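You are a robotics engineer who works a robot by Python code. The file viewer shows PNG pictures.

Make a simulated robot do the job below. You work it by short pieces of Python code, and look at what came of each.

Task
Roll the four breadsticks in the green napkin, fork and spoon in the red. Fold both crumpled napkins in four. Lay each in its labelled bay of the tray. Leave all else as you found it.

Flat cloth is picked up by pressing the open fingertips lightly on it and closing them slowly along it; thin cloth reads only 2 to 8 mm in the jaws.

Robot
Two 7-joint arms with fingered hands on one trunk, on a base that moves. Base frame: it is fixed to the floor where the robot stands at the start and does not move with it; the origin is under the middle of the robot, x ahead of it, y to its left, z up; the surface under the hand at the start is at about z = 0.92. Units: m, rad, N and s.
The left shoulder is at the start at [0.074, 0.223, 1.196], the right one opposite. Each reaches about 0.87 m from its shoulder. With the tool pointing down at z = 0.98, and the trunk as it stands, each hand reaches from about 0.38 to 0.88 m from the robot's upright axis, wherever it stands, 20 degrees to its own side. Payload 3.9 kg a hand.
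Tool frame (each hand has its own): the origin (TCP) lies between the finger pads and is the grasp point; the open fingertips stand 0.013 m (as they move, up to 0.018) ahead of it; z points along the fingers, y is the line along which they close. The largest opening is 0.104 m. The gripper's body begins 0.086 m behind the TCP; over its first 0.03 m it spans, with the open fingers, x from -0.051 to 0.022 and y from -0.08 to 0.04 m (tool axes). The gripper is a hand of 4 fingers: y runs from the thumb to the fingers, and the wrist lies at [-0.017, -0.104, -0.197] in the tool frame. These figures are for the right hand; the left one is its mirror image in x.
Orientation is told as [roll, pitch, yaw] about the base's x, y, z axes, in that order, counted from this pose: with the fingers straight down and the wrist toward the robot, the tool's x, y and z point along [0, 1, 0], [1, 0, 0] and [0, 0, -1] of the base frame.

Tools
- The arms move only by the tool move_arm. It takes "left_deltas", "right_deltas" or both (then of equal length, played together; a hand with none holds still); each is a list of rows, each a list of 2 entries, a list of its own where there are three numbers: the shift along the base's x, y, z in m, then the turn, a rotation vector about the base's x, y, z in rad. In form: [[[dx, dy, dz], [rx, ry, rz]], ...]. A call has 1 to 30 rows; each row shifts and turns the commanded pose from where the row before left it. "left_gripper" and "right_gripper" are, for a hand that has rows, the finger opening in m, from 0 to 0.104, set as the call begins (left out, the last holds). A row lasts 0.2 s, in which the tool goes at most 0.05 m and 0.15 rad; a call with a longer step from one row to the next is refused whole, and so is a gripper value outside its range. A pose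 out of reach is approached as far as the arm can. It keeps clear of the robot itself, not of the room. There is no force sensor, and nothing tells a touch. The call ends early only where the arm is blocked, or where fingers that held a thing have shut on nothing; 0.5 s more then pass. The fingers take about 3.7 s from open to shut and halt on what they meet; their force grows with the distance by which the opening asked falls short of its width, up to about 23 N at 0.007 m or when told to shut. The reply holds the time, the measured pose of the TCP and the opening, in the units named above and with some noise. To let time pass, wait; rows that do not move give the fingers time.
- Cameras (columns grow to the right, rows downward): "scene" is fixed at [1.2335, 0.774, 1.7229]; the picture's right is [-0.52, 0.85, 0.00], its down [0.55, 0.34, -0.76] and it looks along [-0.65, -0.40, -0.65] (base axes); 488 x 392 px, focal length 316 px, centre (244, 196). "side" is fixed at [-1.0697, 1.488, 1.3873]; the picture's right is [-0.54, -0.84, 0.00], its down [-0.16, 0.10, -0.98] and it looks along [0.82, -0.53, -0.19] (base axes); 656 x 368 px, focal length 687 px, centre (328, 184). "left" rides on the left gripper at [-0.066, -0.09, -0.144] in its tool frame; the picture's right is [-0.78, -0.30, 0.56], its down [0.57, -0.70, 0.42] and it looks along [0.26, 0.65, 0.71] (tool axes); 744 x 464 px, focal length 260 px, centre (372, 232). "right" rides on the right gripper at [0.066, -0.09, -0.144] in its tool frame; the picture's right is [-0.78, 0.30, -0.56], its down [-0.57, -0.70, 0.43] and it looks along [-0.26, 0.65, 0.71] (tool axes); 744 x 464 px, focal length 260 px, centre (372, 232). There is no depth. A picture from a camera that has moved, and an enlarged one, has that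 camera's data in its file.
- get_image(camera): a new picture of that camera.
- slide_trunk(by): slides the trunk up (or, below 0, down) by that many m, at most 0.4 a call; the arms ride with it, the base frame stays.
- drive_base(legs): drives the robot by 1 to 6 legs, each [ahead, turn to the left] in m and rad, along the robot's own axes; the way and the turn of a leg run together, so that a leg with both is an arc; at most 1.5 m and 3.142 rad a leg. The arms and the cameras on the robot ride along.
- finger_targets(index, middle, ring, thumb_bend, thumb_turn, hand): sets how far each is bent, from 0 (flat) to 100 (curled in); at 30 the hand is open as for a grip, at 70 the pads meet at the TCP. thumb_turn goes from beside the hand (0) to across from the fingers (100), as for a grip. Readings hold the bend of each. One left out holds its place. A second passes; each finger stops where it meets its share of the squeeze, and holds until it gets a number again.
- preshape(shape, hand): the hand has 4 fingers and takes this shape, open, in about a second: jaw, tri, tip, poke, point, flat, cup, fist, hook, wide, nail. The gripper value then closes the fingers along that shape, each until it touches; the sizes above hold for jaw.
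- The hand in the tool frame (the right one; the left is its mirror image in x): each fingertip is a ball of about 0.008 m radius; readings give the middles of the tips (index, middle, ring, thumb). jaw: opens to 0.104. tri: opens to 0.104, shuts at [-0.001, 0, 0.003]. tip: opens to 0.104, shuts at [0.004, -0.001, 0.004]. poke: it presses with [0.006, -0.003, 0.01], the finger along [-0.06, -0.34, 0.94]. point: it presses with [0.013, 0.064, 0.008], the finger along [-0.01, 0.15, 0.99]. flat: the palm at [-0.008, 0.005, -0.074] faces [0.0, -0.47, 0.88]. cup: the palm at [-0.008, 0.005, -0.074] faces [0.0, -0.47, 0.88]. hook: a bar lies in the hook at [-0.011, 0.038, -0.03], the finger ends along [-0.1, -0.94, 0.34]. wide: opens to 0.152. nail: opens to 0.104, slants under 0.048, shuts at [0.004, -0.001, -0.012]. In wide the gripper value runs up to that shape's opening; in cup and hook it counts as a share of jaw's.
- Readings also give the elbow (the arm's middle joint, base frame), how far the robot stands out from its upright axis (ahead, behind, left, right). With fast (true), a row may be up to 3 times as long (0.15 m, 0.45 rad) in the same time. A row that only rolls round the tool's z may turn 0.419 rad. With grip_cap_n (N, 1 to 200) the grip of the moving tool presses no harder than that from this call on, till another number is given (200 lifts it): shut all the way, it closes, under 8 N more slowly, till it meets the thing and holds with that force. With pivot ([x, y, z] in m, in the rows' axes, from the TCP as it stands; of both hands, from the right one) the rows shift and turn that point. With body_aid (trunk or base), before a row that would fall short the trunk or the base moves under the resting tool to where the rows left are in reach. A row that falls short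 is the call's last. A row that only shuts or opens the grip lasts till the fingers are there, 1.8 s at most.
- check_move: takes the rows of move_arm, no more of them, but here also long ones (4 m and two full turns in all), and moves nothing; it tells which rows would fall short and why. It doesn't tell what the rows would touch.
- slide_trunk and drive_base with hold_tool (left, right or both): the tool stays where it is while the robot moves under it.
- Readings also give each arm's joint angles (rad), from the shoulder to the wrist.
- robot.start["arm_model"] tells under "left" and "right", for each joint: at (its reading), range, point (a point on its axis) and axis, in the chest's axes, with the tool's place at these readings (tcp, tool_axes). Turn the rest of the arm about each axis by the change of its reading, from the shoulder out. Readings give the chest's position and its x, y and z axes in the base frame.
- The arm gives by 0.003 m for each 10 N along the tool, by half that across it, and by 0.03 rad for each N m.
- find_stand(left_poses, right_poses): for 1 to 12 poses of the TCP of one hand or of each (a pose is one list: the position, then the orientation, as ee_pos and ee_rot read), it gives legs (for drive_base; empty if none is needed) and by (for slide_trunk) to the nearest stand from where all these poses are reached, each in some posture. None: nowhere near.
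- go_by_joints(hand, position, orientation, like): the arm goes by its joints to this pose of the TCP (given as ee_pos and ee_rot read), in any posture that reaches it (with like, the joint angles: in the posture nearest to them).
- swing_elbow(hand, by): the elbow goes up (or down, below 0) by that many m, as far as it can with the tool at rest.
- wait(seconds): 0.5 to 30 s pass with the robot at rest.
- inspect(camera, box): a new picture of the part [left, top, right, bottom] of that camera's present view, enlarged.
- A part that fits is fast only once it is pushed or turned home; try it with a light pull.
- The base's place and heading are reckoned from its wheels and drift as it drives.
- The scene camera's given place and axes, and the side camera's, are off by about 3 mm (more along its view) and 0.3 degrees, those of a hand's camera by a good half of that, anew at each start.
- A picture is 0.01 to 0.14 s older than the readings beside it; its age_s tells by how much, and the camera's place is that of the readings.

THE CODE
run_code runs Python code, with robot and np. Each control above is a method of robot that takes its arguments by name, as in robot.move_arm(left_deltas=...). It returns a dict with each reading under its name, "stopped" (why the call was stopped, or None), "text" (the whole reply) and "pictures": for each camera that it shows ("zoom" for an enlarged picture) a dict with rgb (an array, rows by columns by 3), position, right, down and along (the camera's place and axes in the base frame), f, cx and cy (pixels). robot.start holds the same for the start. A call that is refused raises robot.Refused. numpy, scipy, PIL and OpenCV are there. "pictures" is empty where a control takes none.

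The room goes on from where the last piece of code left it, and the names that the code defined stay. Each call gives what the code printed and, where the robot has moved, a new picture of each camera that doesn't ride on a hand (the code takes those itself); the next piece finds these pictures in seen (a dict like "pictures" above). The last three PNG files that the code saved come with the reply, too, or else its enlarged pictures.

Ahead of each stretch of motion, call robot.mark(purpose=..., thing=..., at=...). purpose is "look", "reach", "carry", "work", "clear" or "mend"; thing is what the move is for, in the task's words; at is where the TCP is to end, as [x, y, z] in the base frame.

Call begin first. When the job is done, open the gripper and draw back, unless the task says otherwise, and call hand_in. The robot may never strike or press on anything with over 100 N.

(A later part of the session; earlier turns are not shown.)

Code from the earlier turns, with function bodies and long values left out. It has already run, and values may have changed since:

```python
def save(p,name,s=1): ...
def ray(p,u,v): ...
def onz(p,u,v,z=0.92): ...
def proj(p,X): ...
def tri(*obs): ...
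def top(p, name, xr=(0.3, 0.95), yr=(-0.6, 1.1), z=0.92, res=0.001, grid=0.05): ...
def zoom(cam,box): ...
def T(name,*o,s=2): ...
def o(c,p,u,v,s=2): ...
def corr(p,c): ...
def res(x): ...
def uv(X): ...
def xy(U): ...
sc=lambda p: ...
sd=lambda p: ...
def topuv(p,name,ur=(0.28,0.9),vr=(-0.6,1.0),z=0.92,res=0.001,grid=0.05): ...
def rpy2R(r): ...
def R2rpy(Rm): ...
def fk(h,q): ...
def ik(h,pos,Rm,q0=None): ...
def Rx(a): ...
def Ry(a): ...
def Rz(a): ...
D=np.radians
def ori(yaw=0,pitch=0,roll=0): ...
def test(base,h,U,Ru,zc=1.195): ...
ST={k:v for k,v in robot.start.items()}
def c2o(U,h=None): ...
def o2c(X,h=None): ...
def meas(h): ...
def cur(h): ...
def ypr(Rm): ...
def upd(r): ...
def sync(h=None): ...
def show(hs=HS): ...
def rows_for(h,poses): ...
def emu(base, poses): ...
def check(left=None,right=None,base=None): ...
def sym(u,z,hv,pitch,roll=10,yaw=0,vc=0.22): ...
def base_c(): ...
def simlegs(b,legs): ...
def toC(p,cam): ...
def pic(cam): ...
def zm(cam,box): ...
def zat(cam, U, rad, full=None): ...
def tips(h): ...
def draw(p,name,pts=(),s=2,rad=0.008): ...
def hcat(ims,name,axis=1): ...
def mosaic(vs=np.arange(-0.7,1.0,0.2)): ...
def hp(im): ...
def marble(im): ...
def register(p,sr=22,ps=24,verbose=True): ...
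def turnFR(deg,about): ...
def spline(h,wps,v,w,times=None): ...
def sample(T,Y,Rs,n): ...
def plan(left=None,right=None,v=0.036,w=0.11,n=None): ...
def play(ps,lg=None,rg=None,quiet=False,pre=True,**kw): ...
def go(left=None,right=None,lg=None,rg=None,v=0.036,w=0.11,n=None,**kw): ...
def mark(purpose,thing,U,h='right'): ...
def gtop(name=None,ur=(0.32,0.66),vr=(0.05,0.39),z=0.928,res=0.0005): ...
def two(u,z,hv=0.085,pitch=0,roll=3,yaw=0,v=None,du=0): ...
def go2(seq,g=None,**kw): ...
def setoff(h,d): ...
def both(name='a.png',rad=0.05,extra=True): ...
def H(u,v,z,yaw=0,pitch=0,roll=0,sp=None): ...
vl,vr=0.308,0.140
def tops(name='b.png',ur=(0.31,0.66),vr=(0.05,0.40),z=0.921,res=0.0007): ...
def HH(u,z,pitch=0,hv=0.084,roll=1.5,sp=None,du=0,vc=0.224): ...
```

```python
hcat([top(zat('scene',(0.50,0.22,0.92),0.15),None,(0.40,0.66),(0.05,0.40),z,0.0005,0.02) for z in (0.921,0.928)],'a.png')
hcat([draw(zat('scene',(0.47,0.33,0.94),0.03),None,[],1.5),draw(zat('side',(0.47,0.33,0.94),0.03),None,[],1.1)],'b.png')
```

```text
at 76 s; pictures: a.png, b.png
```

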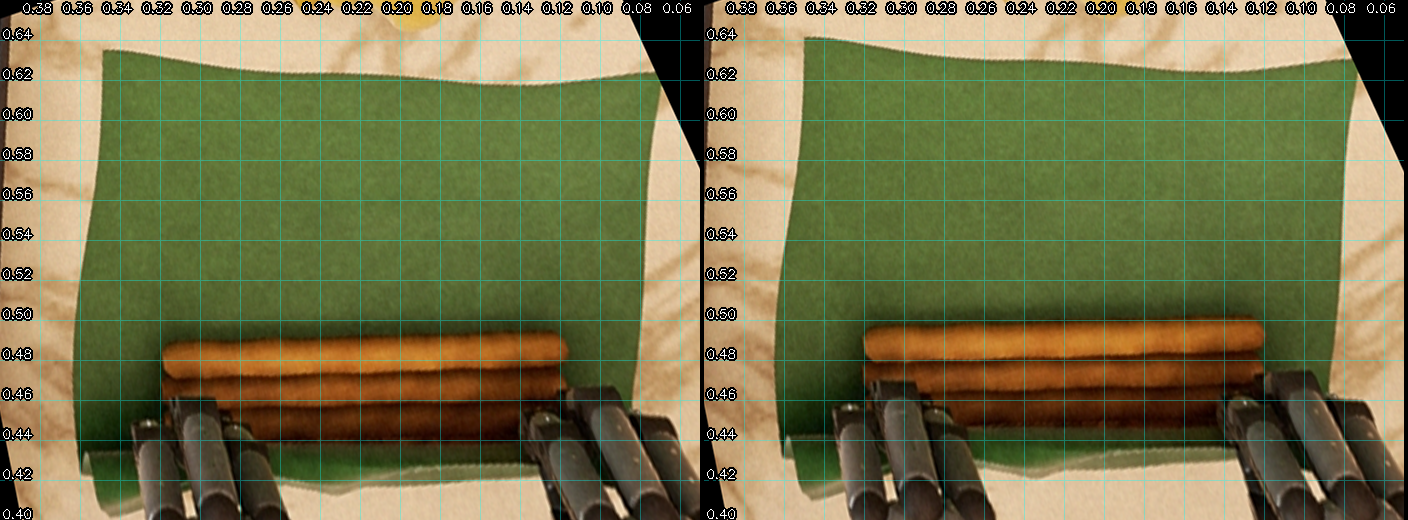

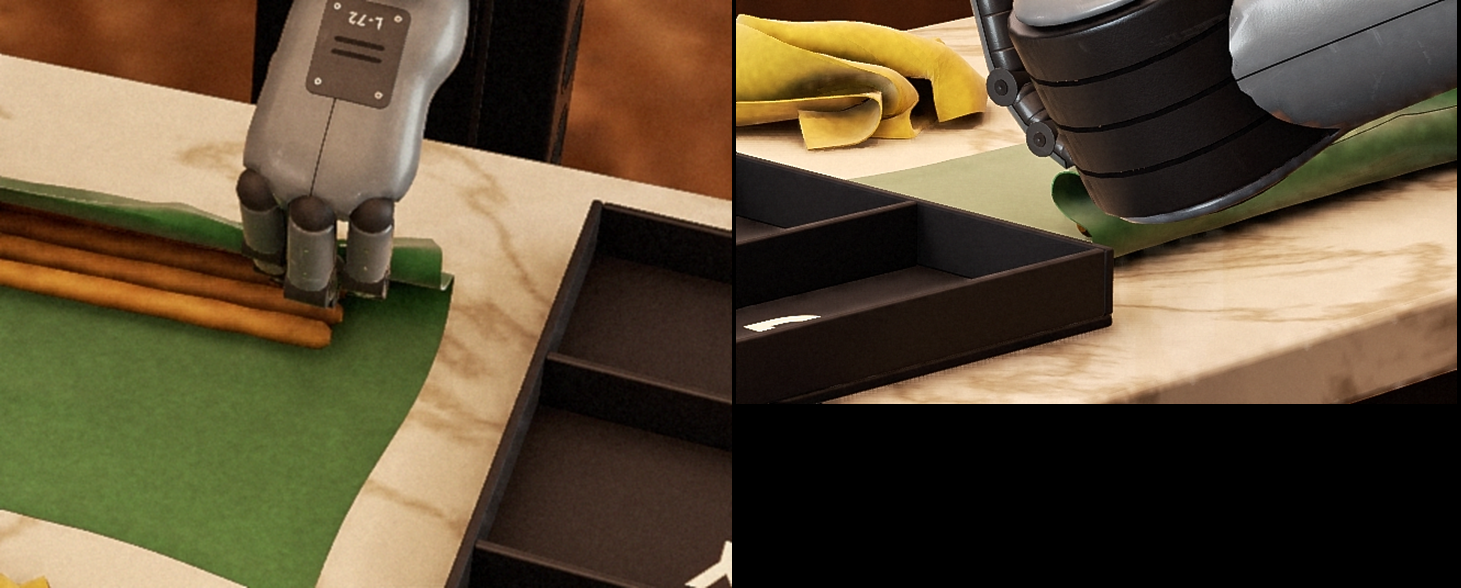

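```python
mark('work','green napkin',[0.487,vr,0.952])
go2([HH(0.487,0.952,-15)],v=0.006,quiet=True)
mark('clear','green napkin',[0.48,vr,0.99])
go2([HH(0.489,0.953,-12)],g=0.03,n=3,quiet=True)
go2([HH(0.483,0.972,-5),HH(0.474,0.992,0)],g=0.07,v=0.006)
both()
```

```text
left t=79.8 [0.4739 0.3076 0.9925] [-0.2 -0.2 -1.3] err [-0.1 -0.4  0.5] w 0.0712 bend [43.0, 43.0, 43.0, 42.0, 99.0] q [ 0.84  0.8  -0.84  2.06  0.61 -1.55  1.16] elb [0.19 0.62 1.08]
right t=79.8 [0.4744 0.1393 0.9921] [0.2 0.1 1.5] err [ 0.4 -0.7  0.1] w 0.0695 bend [43.0, 43.0, 43.0, 44.0, 99.0] q [ 0.93  0.88 -0.68  1.82 -2.34  1.47 -2.24] elb [ 0.2  -0.16  1.12]
at 80 s; pictures: scene, side, a.png, b.png
```

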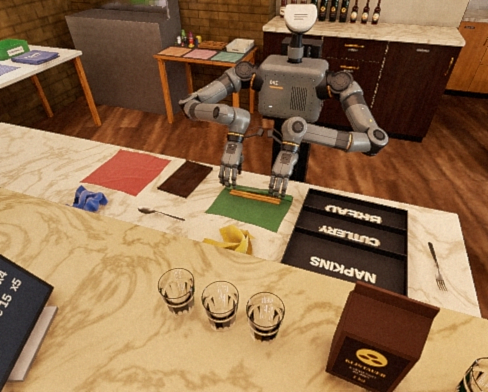

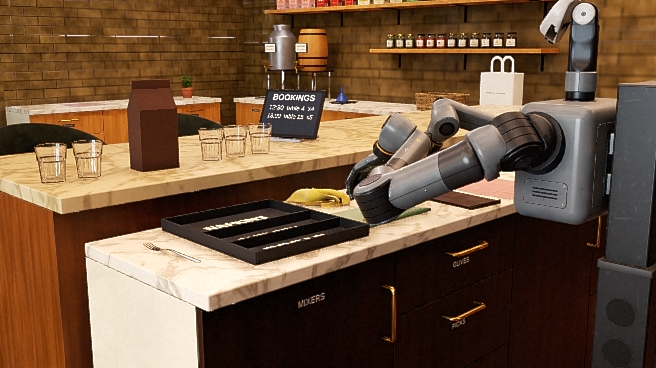

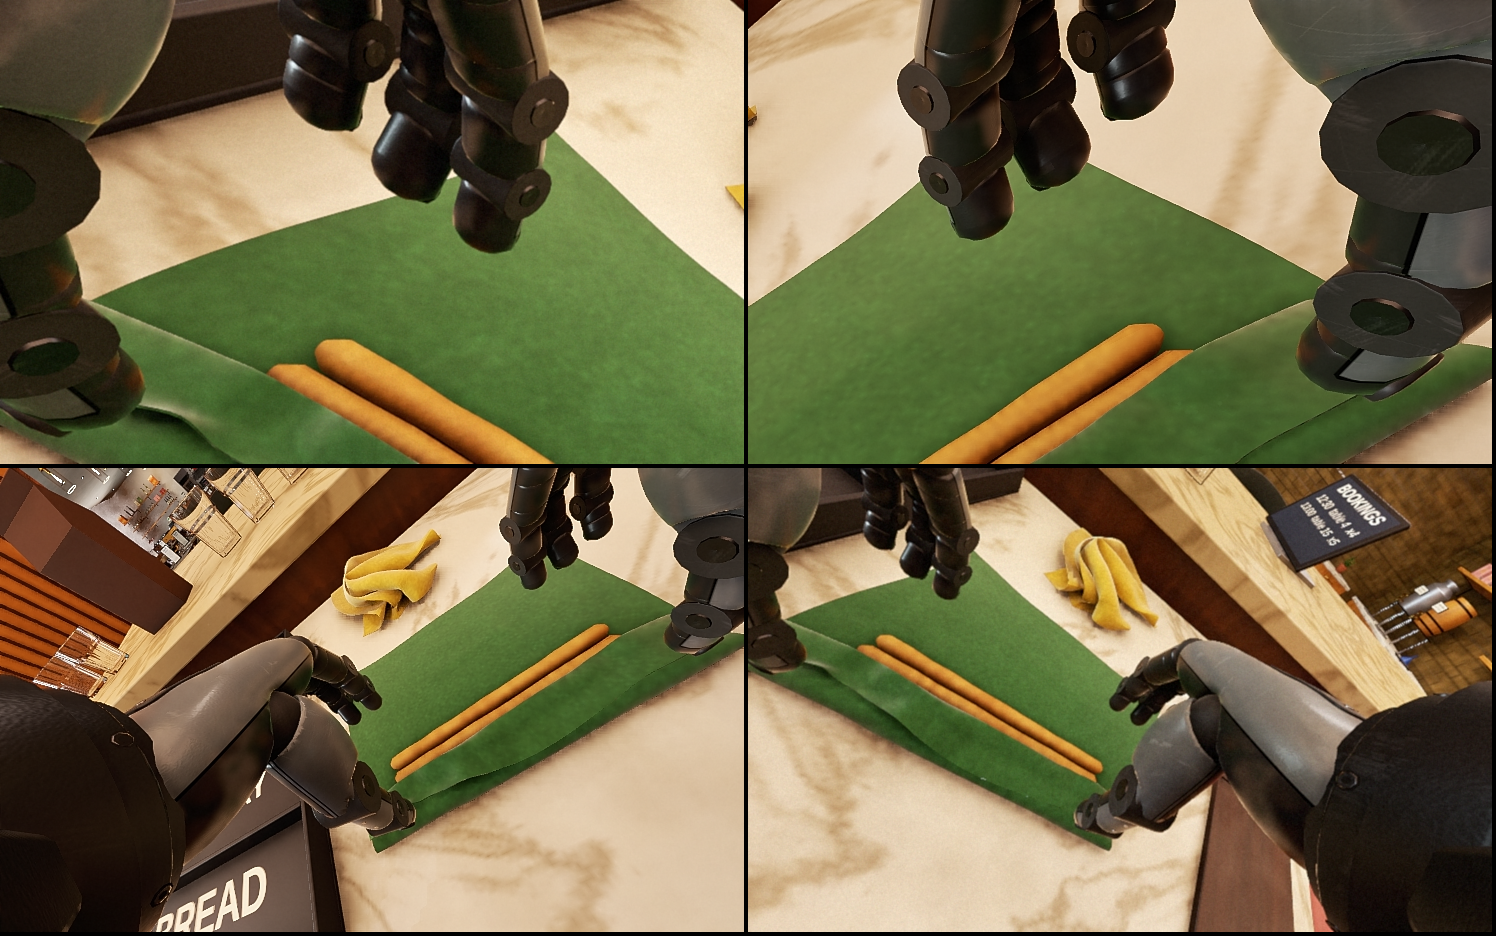

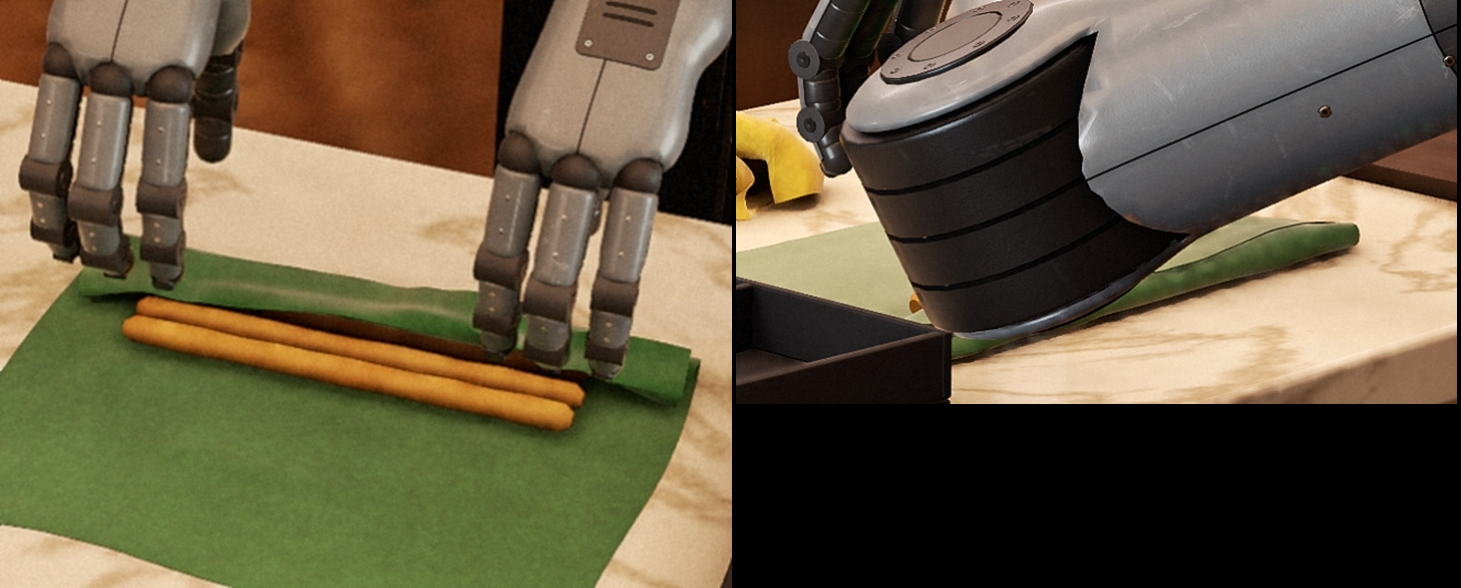

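```python
l,r_=pic('left'),pic('right'); zs=zat('scene',(0.48,0.22,0.92),0.13)
hcat([hcat([top(q,None,(0.40,0.56),(0.05,0.40),z,0.0005,0.02) for q in (l,r_)],None) for z in (0.94,)]+[hcat([top(zs,None,(0.40,0.56),(0.05,0.40),z,0.0005,0.02) for z in (0.928,0.94)],None)],'a.png',0)
hcat([draw(zat('right',(0.455,0.24,0.94),0.045,r_),None,[],1),draw(zat('left',(0.455,0.2,0.94),0.045,l),None,[],1)],'b.png')
```

```text
at 80 s; pictures: a.png, b.png
```

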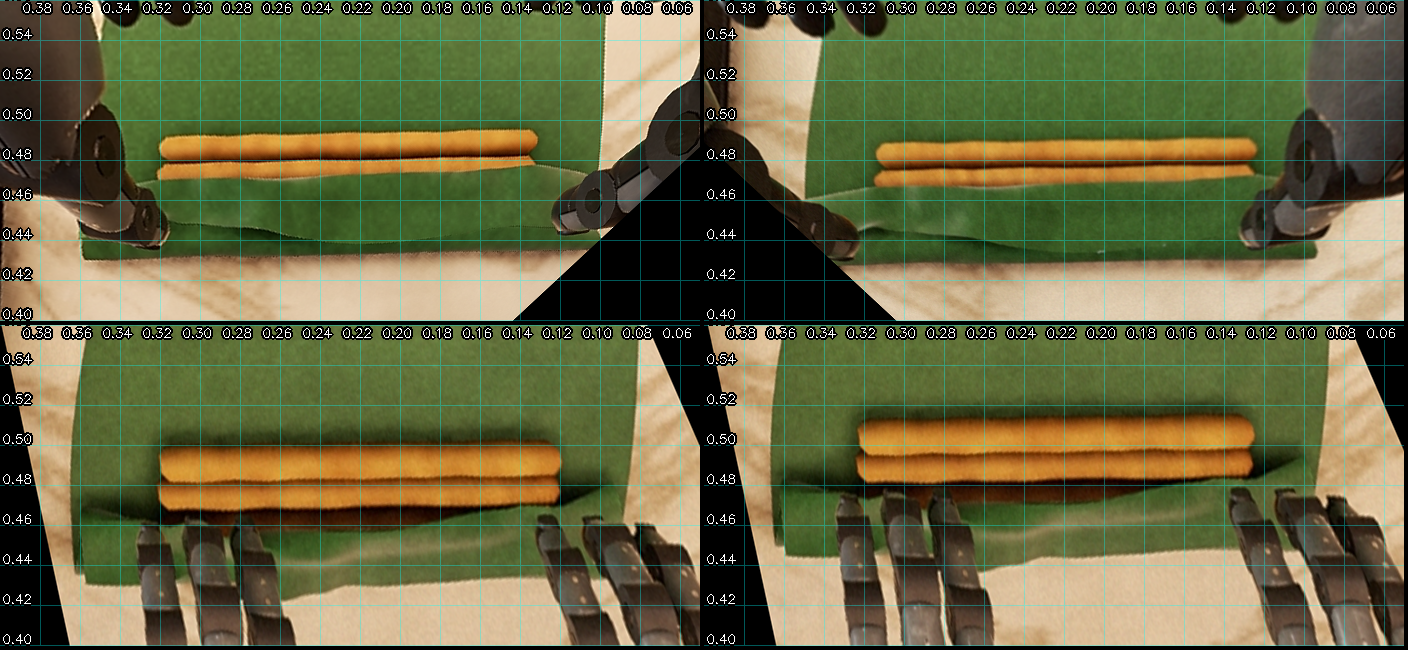

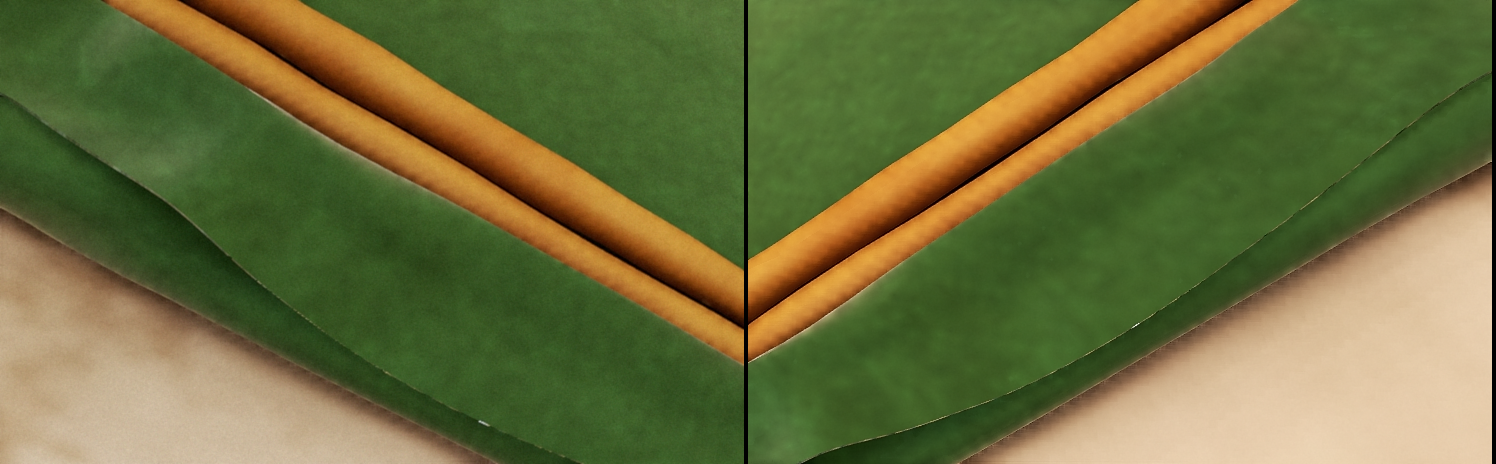

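```python
def TF(Tm,F,hv=0.075,roll=5,vc=0.221,sp=None,du=0,dz=0):
    # thumb-tip and finger-tip middles (u,z) -> both hands' poses and the opening
    Tm=np.array(Tm,float);F=np.array(F,float); d=F-Tm; s=np.linalg.norm(d); g=max(s-0.0165,0)
    pitch=np.degrees(np.arctan2(d[1],d[0]))+np.degrees(0.0016/s)
    zt=np.array([np.sin(D(pitch)),-np.cos(D(pitch))]); c=(Tm+F)/2-0.003*zt
    return (H(c[0]+du,vc+hv,c[1]+dz,0,pitch,-roll,sp),H(c[0]-du,vc-hv,c[1]-dz,0,pitch,roll,sp)),g
a,g=TF((0.442,0.96),(0.511,0.947),du=-0.001); b,g=TF((0.442,0.9445),(0.509,0.9325),du=-0.001)
mark('work','green napkin',b[1][0])
go2([a,b],g=g,v=0.008)
print(tips('left'),tips('right'))
c,g=TF((0.461,0.9445),(0.508,0.9325),du=-0.001); d,g=TF((0.480,0.9445),(0.508,0.9325),du=-0.001)
go2([c,d],g=g,n=5,grip_cap_n=15)
print(tips('left'),tips('right'))
both()
```

```text
left t=81.7 [0.4754 0.2957 0.9423] [-0.  -9.1 -5. ] err [ 0.4 -0.3  0.8] w 0.0517 bend [50.0, 50.0, 50.0, 50.0, 100.0] q [ 0.82  0.74 -0.86  1.92  0.72 -1.49  1.14] elb [0.19 0.6  1.07]
right t=81.7 [0.4768 0.1455 0.9417] [ 0.2 -8.9  5. ] err [-0.2 -0.5  0.2] w 0.0503 bend [50.0, 50.0, 50.0, 51.0, 100.0] q [ 0.9   0.82 -0.71  1.66 -2.25  1.42 -2.3 ] elb [ 0.2  -0.15  1.1 ]
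[[0.5074 0.2853 0.9341]
 [0.5084 0.306  0.9317]
 [0.5084 0.3272 0.933 ]
 [0.4403 0.2951 0.9455]] [[0.5093 0.1563 0.9336]
 [0.5084 0.1359 0.9315]
 [0.5105 0.1129 0.9333]
 [0.4422 0.1457 0.9439]]
STOPPED: stopped in row 5 (left hand): the held thing left the tool; the commanded pose is now the measured one
t: 83.4
left_ee_pos: [0.4202, 0.4016, 0.9401]
left_ee_rot: [-0.089, 0.354, 0.22]
left_grip_width: 0.0173
left_shape: jaw
left_bend: [69.0, 66.0, 69.0, 62.0, 100.0]
left_fingertips: [[-0.0076, 0.0115, 0.0034], [0.0114, 0.0137, 0.0032], [0.0301, 0.0103, -0.0008], [0.0004, -0.0154, 0.0018]]
left_joint angles: [0.935, 0.651, -0.831, 1.688, 0.932, -1.573, 1.033]
left_elbow: [0.0869, 0.604, 1.0842]
right_ee_pos: [0.4544, 0.2563, 0.9443]
right_ee_rot: [0.089, 0.354, 0.225]
right_grip_width: 0.0127
right_shape: jaw
right_bend: [64.0, 65.0, 64.0, 65.0, 100.0]
right_fingertips: [[0.0078, 0.0154, 0.0043]
left t=83.4 [0.4944 0.2956 0.9421] [ -0.  -20.3  -5.1] err [ 0.4 -0.4  0.8] w 0.0173 bend [69.0, 66.0, 69.0, 62.0, 100.0] q [ 0.94  0.65 -0.83  1.69  0.93 -1.57  1.03] elb [0.22 0.57 1.08]
right t=83.4 [0.4959 0.1464 0.9413] [  0.2 -20.3   5.1] err [-0.1  0.4 -0. ] w 0.0127 bend [64.0, 65.0, 64.0, 65.0, 100.0] q [ 1.    0.71 -0.72  1.37 -2.12  1.51 -2.44] elb [ 0.22 -0.12  1.11]
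Traceback (most recent call last):
  File "code37", line 12, in <module>
    go2([c,d],g=g,n=5,grip_cap_n=15)
    ~~~^^^^^^^^^^^^^^^^^^^^^^^^^^^^^
  File "code21", line 8, in go2
    def go2(seq,g=None,**kw): return go([s[0] for s in seq],[s[1] for s in seq],lg=g,rg=g,**kw)
                                     ~~^^^^^^^^^^^^^^^^^^^^^^^^^^^^^^^^^^^^^^^^^^^^^^^^^^^^^^^^
  File "code13", line 48, in go
    return play(plan(left,right,v,w,n),lg,rg,**kw)
  File "code13", line 42, in play
    print(r['text'][:600]); show(list(ps)); sync(); raise RuntimeError('stopped')
                                                    ^^^^^^^^^^^^^^^^^^^^^^^^^^^^^
RuntimeError: stopped
at 83 s; pictures: scene, side
```

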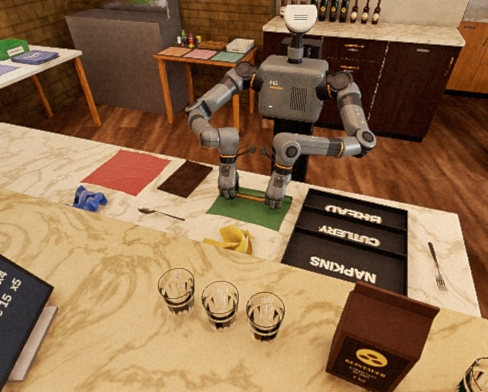

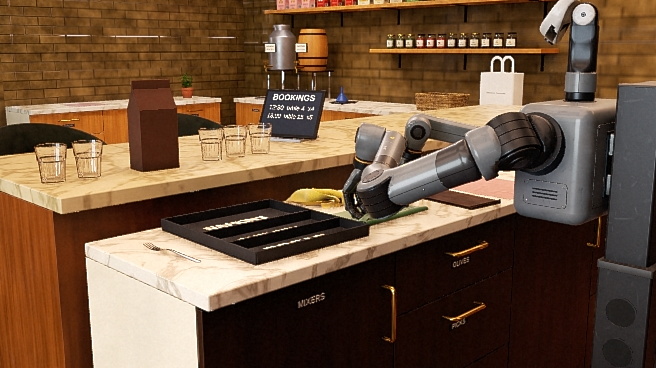

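```python
both(); print(tips('left'),tips('right'))
```

```text
[[0.5042 0.2877 0.9356]
 [0.5058 0.3067 0.9334]
 [0.5034 0.3257 0.9368]
 [0.4793 0.2959 0.9457]] [[0.5091 0.1546 0.9326]
 [0.5092 0.1366 0.9321]
 [0.5089 0.1152 0.9326]
 [0.4791 0.1464 0.9442]]
at 84 s; pictures: a.png, b.png
```

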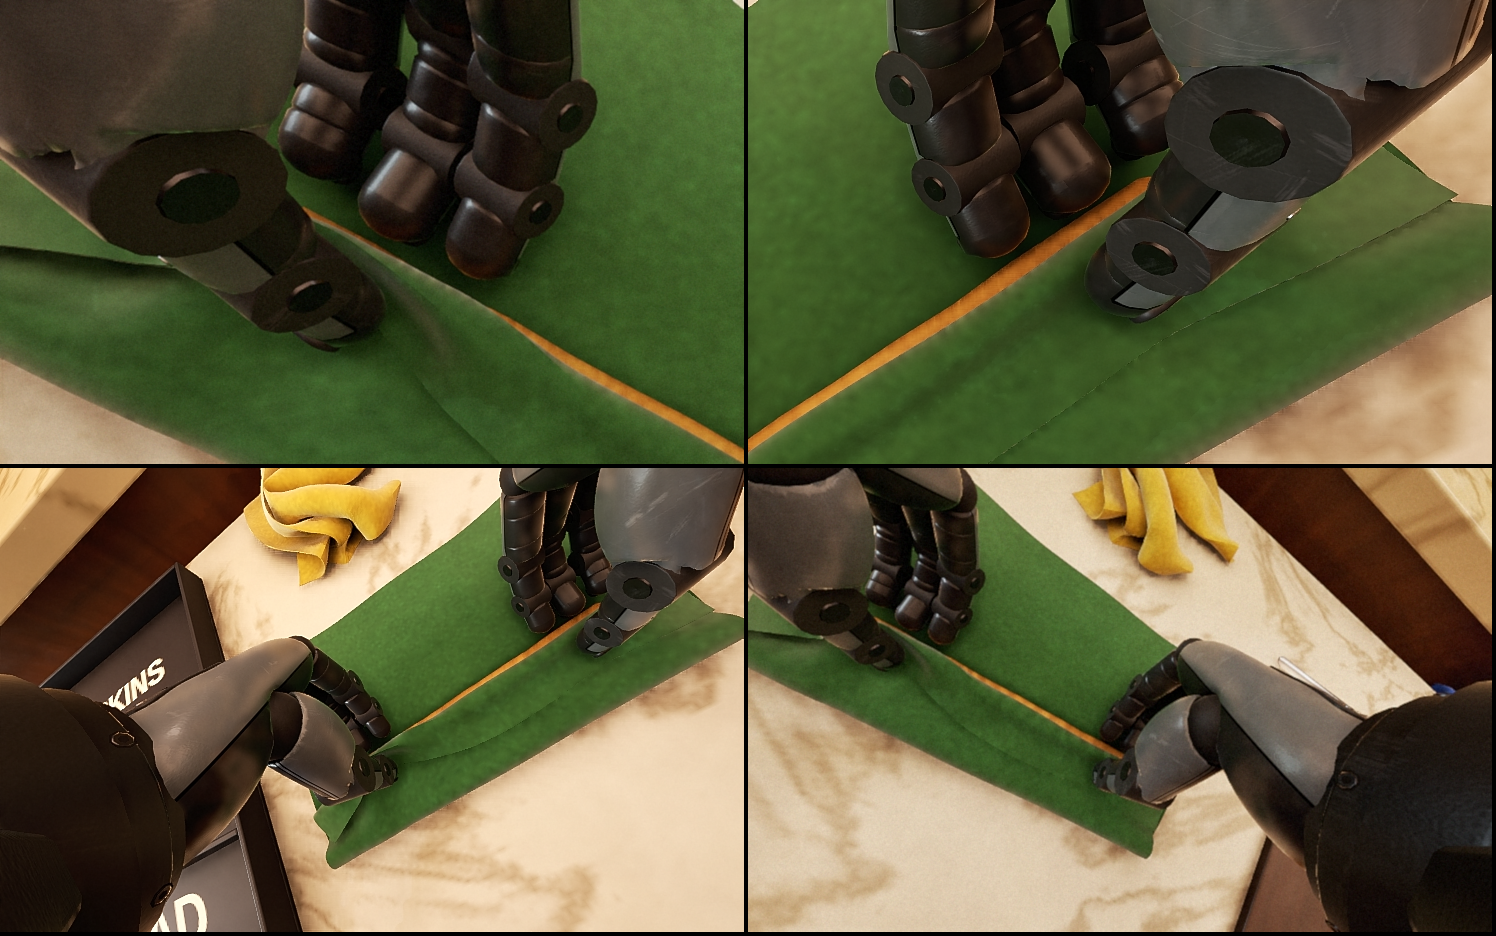

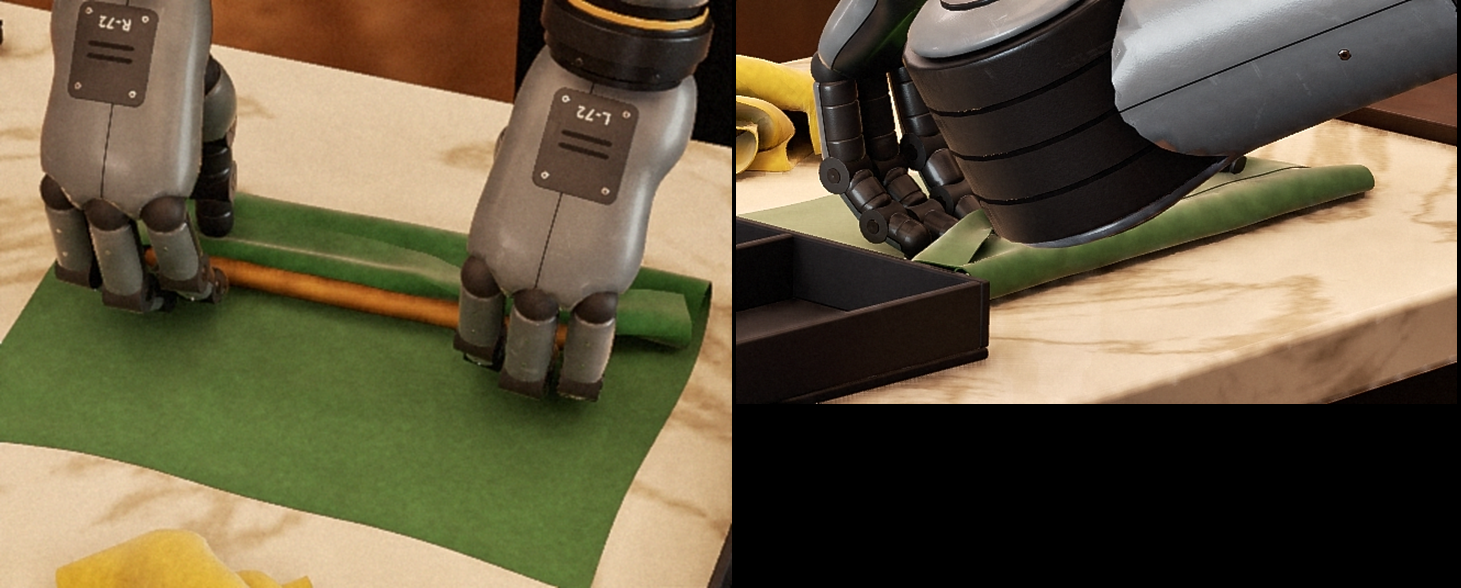

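```python
def go2(seq,g=None,**kw):
    try: return go([s[0] for s in seq],[s[1] for s in seq],lg=g,rg=g,**kw)
    except RuntimeError as ex:
        if str(ex)!='stopped' or 'held thing' not in str(ST.get('stopped')): raise
        return go([seq[-1][0]],[seq[-1][1]],lg=g,rg=g,**kw)
a,g=TF((0.492,0.9438),(0.521,0.937),du=-0.001,dz=0.0005); b,g=TF((0.510,0.9435),(0.540,0.940),du=-0.001,dz=0.0005)
mark('work','green napkin',b[1][0])
c,_=TF((0.516,0.955),(0.546,0.955)); 
go2([a,b,c],v=0.006,quiet=True)
d,g=TF((0.455,0.975),(0.525,0.975))
mark('reach','green napkin with the breadsticks',d[1][0])
e_,_=TF((0.495,0.975),(0.545,0.975))
go2([e_,d],g=0.066,v=0.012)
both()
```

```text
left t=87.7 [0.4897 0.2961 0.9785] [ 0.   1.5 -5.1] err [-0.2  0.1  0.5] w 0.0667 bend [45.0, 45.0, 45.0, 44.0, 99.0] q [ 0.82  0.78 -0.86  2.    0.57 -1.44  1.19] elb [0.19 0.61 1.07]
right t=87.7 [0.4888 0.1462 0.9777] [0.1 1.4 4.9] err [-1.1  0.2 -0.3] w 0.0667 bend [45.0, 45.0, 45.0, 44.0, 99.0] q [ 0.91  0.87 -0.7   1.78 -2.34  1.37 -2.22] elb [ 0.2  -0.16  1.11]
at 88 s; pictures: scene, side, a.png, b.png
```

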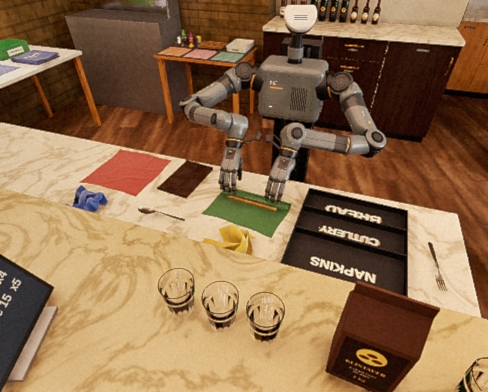

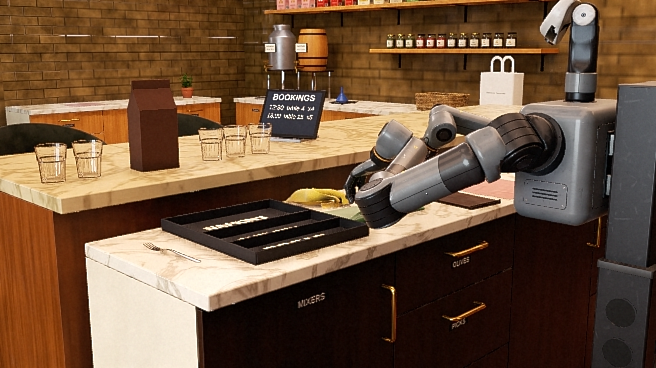

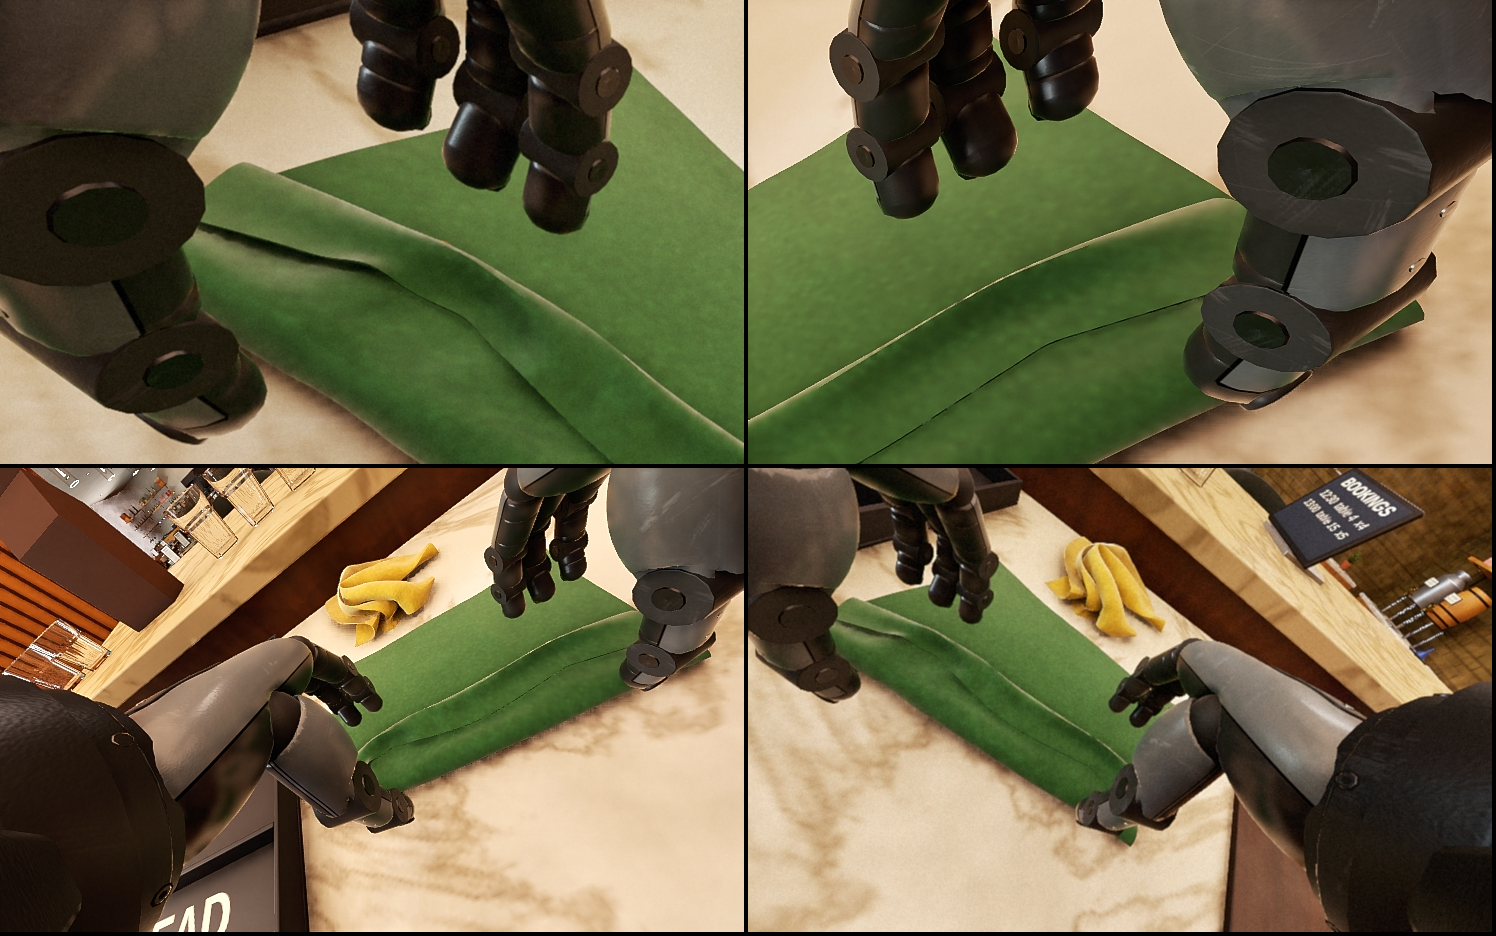

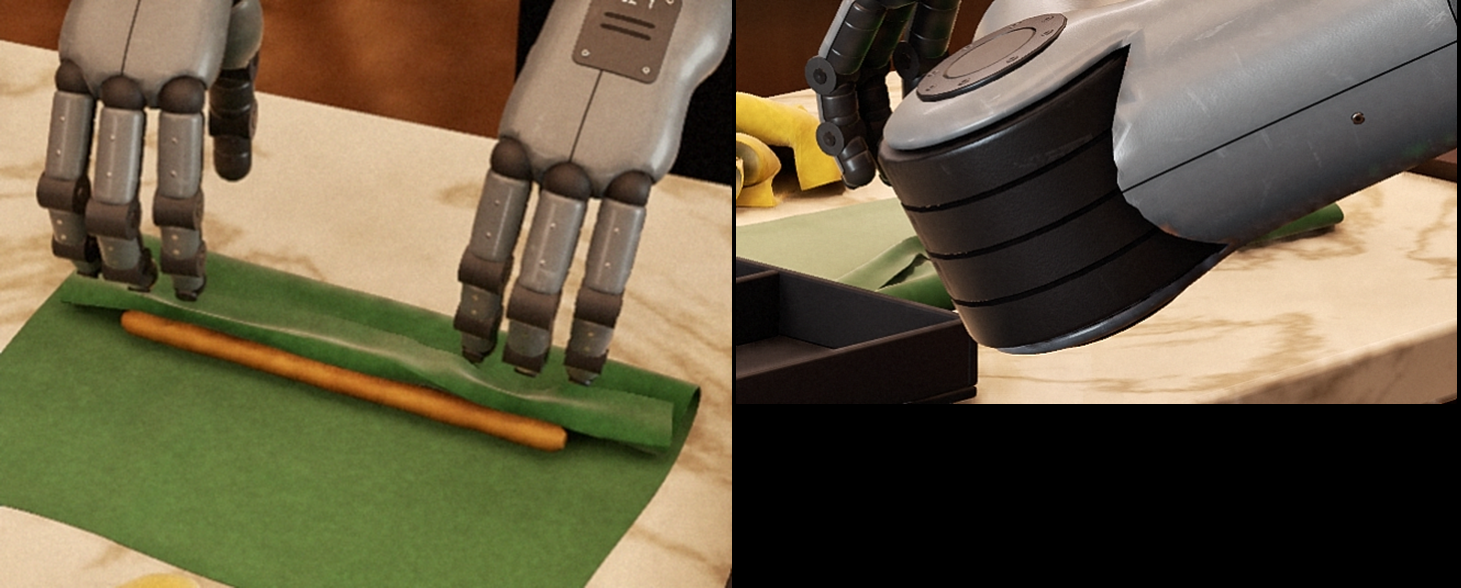

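```python
def meas4(ur=(0.42,0.66),vr=(0.05,0.40),zh=0.94,zs_=(0.928,0.94),name='a.png'):
    l,r_=pic('left'),pic('right'); zs=zat('scene',((ur[0]+ur[1])/2,(vr[0]+vr[1])/2,0.92),0.14)
    hcat([hcat([top(q,None,ur,vr,zh,0.0005,0.02) for q in (l,r_)],None),hcat([top(zs,None,ur,vr,z,0.0005,0.02) for z in zs_],None)],name,0)
meas4()
```

```text
at 88 s; pictures: a.png
```

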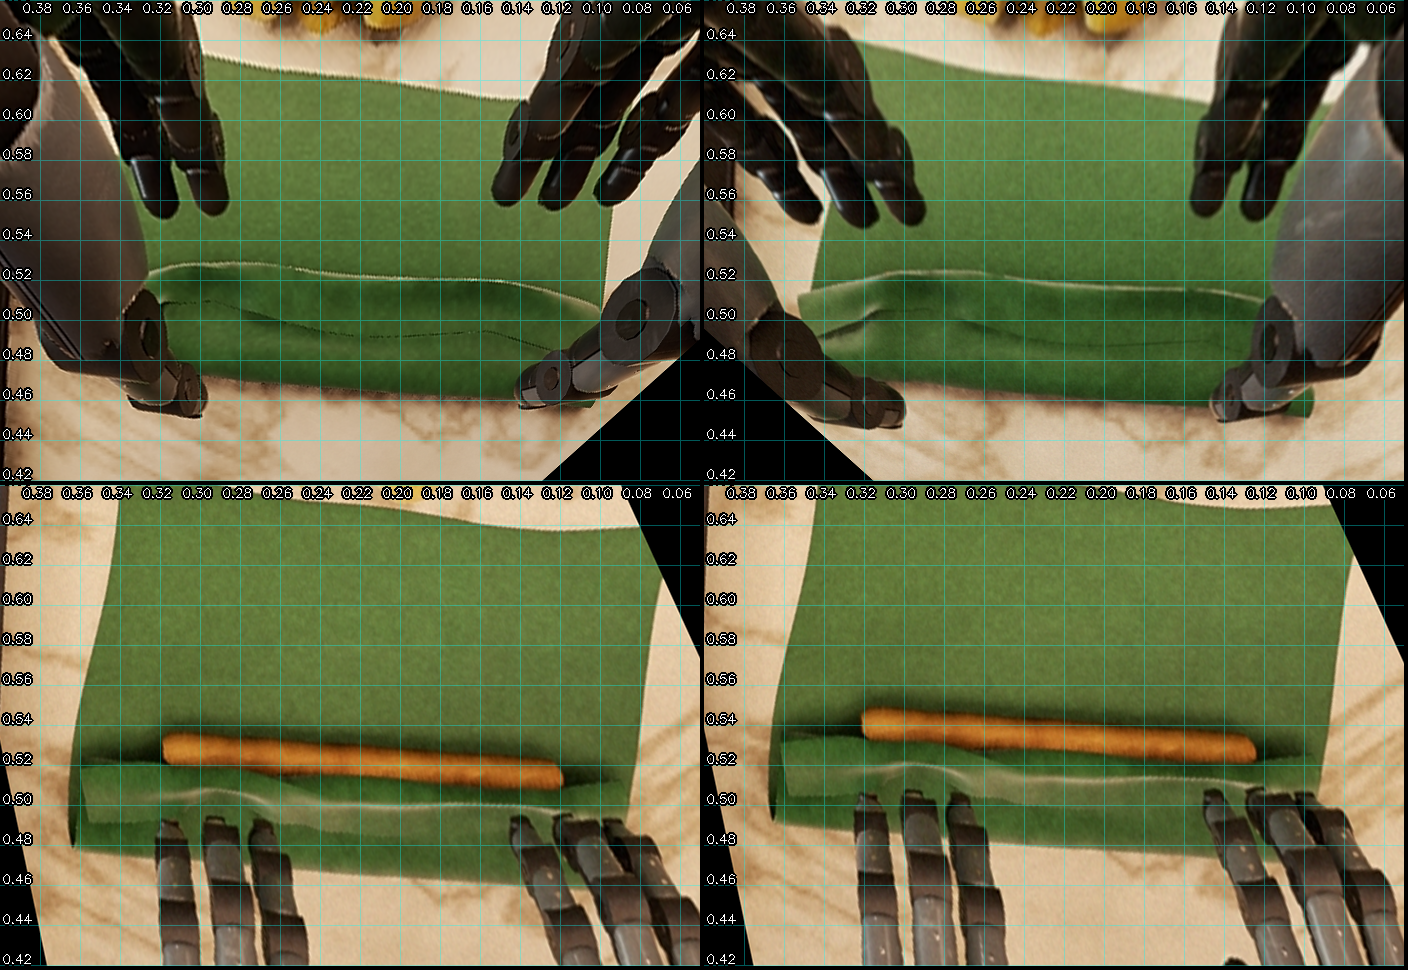

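```python
setoff('left',[0,0,-0.0015])
def TF(Tm,F,hv=0.075,roll=5,vc=0.219,sp=None,du=0,dz=0,yaw=0):
    Tm=np.array(Tm,float);F=np.array(F,float); d=F-Tm; s=np.linalg.norm(d); g=max(s-0.0165,0)
    pitch=np.degrees(np.arctan2(d[1],d[0]))+np.degrees(0.0016/s)
    zt=np.array([np.sin(D(pitch)),-np.cos(D(pitch))]); c=(Tm+F)/2-0.003*zt
    return (H(c[0]+du,vc+hv,c[1]+dz,yaw,pitch,-roll,sp),H(c[0]-du,vc-hv,c[1]-dz,yaw,pitch,roll,sp)),g
kw=dict(du=0.0055,yaw=-4,hv=0.07,roll=7)
a,g=TF((0.452,0.952),(0.541,0.953),**kw); b,g=TF((0.452,0.932),(0.541,0.933),**kw)
mark('reach','green napkin with the breadsticks',b[1][0])
go2([a,b],g=g,v=0.009)
mark('work','green napkin with the breadsticks',b[1][0]-np.array([0.012,0,0]))
c,g=TF((0.456,0.932),(0.513,0.933),**kw)
go2([c],g=0.040,n=8,grip_cap_n=4)
print(tips('left'),tips('right'))
both()
```

```text
left t=89.5 [0.5014 0.2887 0.9353] [-3.9  1.5 -6.8] err [-0.5 -0.3 -0.2] w 0.0737 bend [42.0, 42.0, 42.0, 42.0, 99.0] q [ 0.77  0.75 -0.89  1.92  0.54 -1.29  1.12] elb [0.18 0.61 1.06]
right t=89.5 [0.4906 0.1497 0.9353] [-3.9  1.6  6.9] err [-0.3  0.7 -0.2] w 0.0733 bend [42.0, 42.0, 42.0, 42.0, 99.0] q [ 0.86  0.85 -0.74  1.77 -2.43  1.31 -2.12] elb [ 0.19 -0.16  1.09]
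left t=91.8 [0.49   0.2886 0.935 ] [-4.2  2.7 -6.9] err [ 0.1 -0.4 -0.5] w 0.0433 bend [54.0, 54.0, 55.0, 53.0, 100.0] q [ 0.74  0.77 -0.89  1.97  0.5  -1.29  1.14] elb [0.17 0.61 1.05]
right t=91.8 [0.4786 0.1486 0.9358] [-3.8  2.6  6.9] err [-0.2 -0.4  0.3] w 0.0439 bend [55.0, 54.0, 55.0, 52.0, 100.0] q [ 0.84  0.88 -0.74  1.83 -2.44  1.32 -2.09] elb [ 0.18 -0.17  1.1 ]
[[0.5173 0.2774 0.9337]
 [0.5185 0.297  0.9311]
 [0.5194 0.3178 0.932 ]
 [0.4559 0.291  0.9306]] [[0.5083 0.1565 0.9345]
 [0.5056 0.1365 0.9317]
 [0.5045 0.1149 0.9333]
 [0.445  0.1508 0.9312]]
at 93 s; pictures: scene, side, a.png, b.png
```

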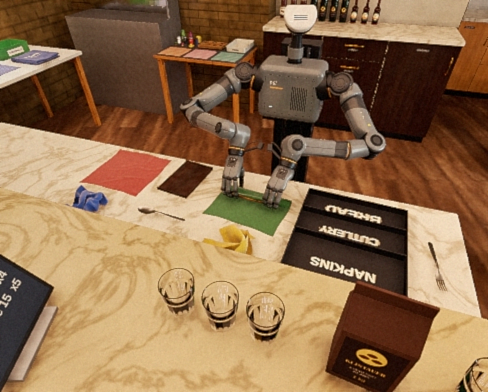

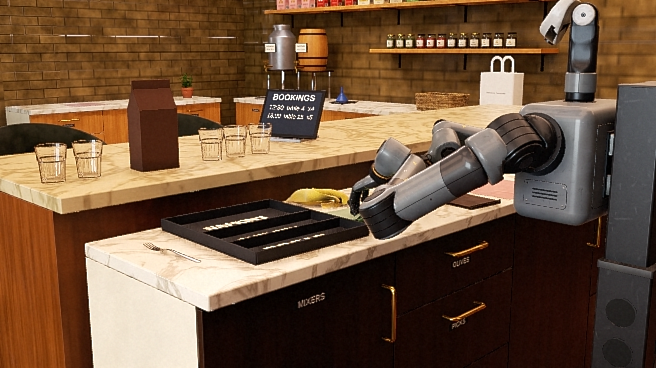

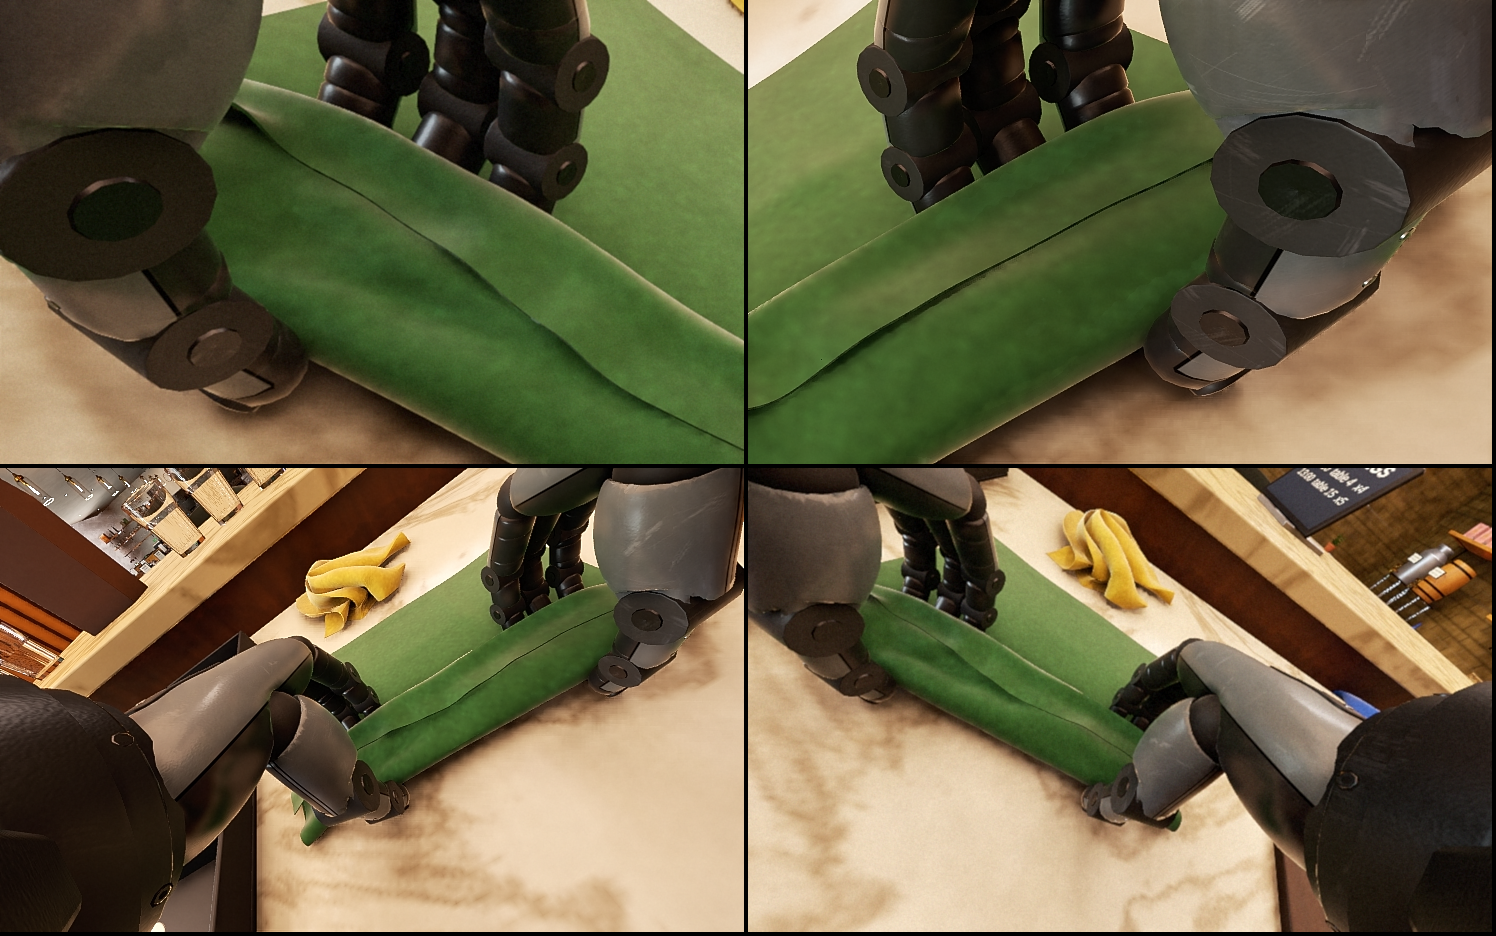

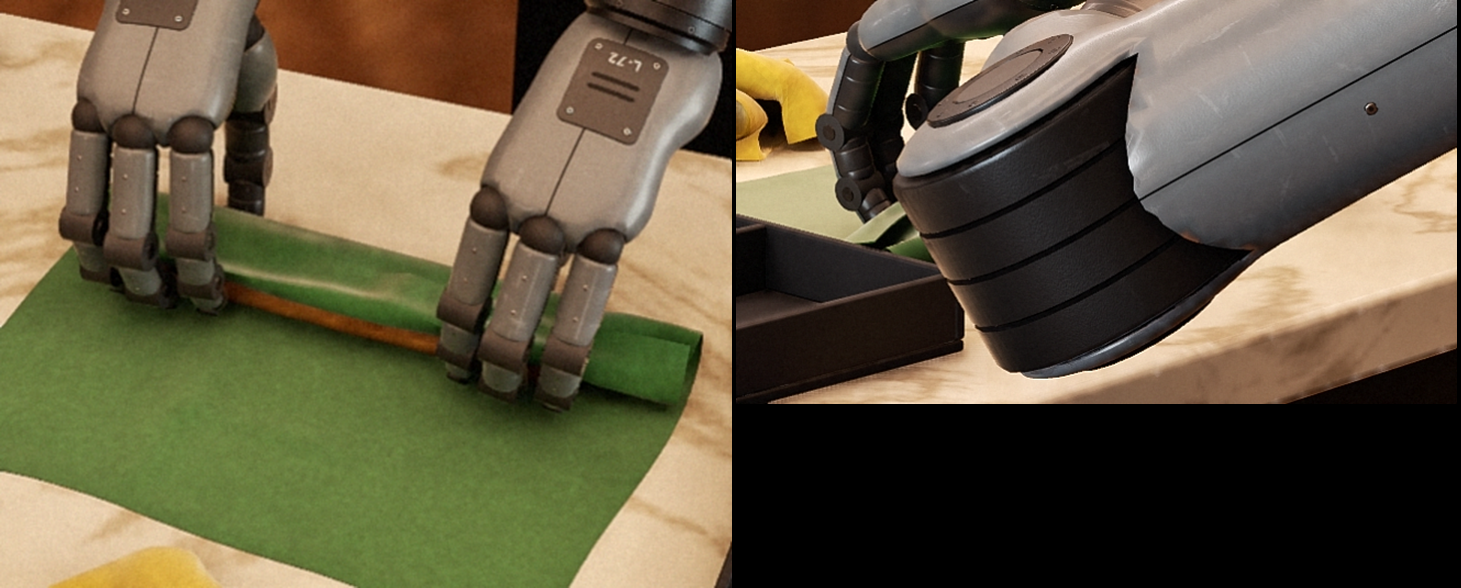

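```python
def arc(F,s,pitch,**kw):
    F=np.array(F,float); Tm=F-s*np.array([np.cos(D(pitch)),np.sin(D(pitch))]); return TF(Tm,F,**kw)[0]
kw=dict(du=0.004,yaw=-3,hv=0.07,roll=7)
seq=[arc((0.512,0.933),0.058,-12,**kw),arc((0.513,0.934),0.056,-25,**kw),arc((0.514,0.935),0.054,-38,**kw)]
mark('work','green napkin with the breadsticks',seq[-1][1][0])
go2(seq,g=0.015,w=0.08,grip_cap_n=5)
print(tips('left'),tips('right'))
both()
```

```text
left t=95.2 [0.4985 0.2886 0.9544] [ -3.1 -36.1  -7.1] err [-0.  -0.4  0.4] w 0.0439 bend [55.0, 55.0, 55.0, 53.0, 100.0] q [ 1.09  0.53 -0.8   1.36  1.18 -1.72  0.88] elb [0.24 0.53 1.11]
right t=95.2 [0.4903 0.1491 0.9541] [ -2.7 -36.2   6.9] err [-0.2  0.1  0.1] w 0.0439 bend [55.0, 55.0, 55.0, 52.0, 100.0] q [ 1.11  0.61 -0.72  1.08 -1.98  1.68 -2.49] elb [ 0.25 -0.09  1.12]
[[0.519  0.2782 0.9358]
 [0.5182 0.2979 0.9339]
 [0.5194 0.3187 0.9349]
 [0.4691 0.29   0.9723]] [[0.5114 0.1573 0.9349]
 [0.5088 0.1378 0.9335]
 [0.509  0.1162 0.9346]
 [0.4611 0.1504 0.9716]]
at 96 s; pictures: scene, side, a.png, b.png
```

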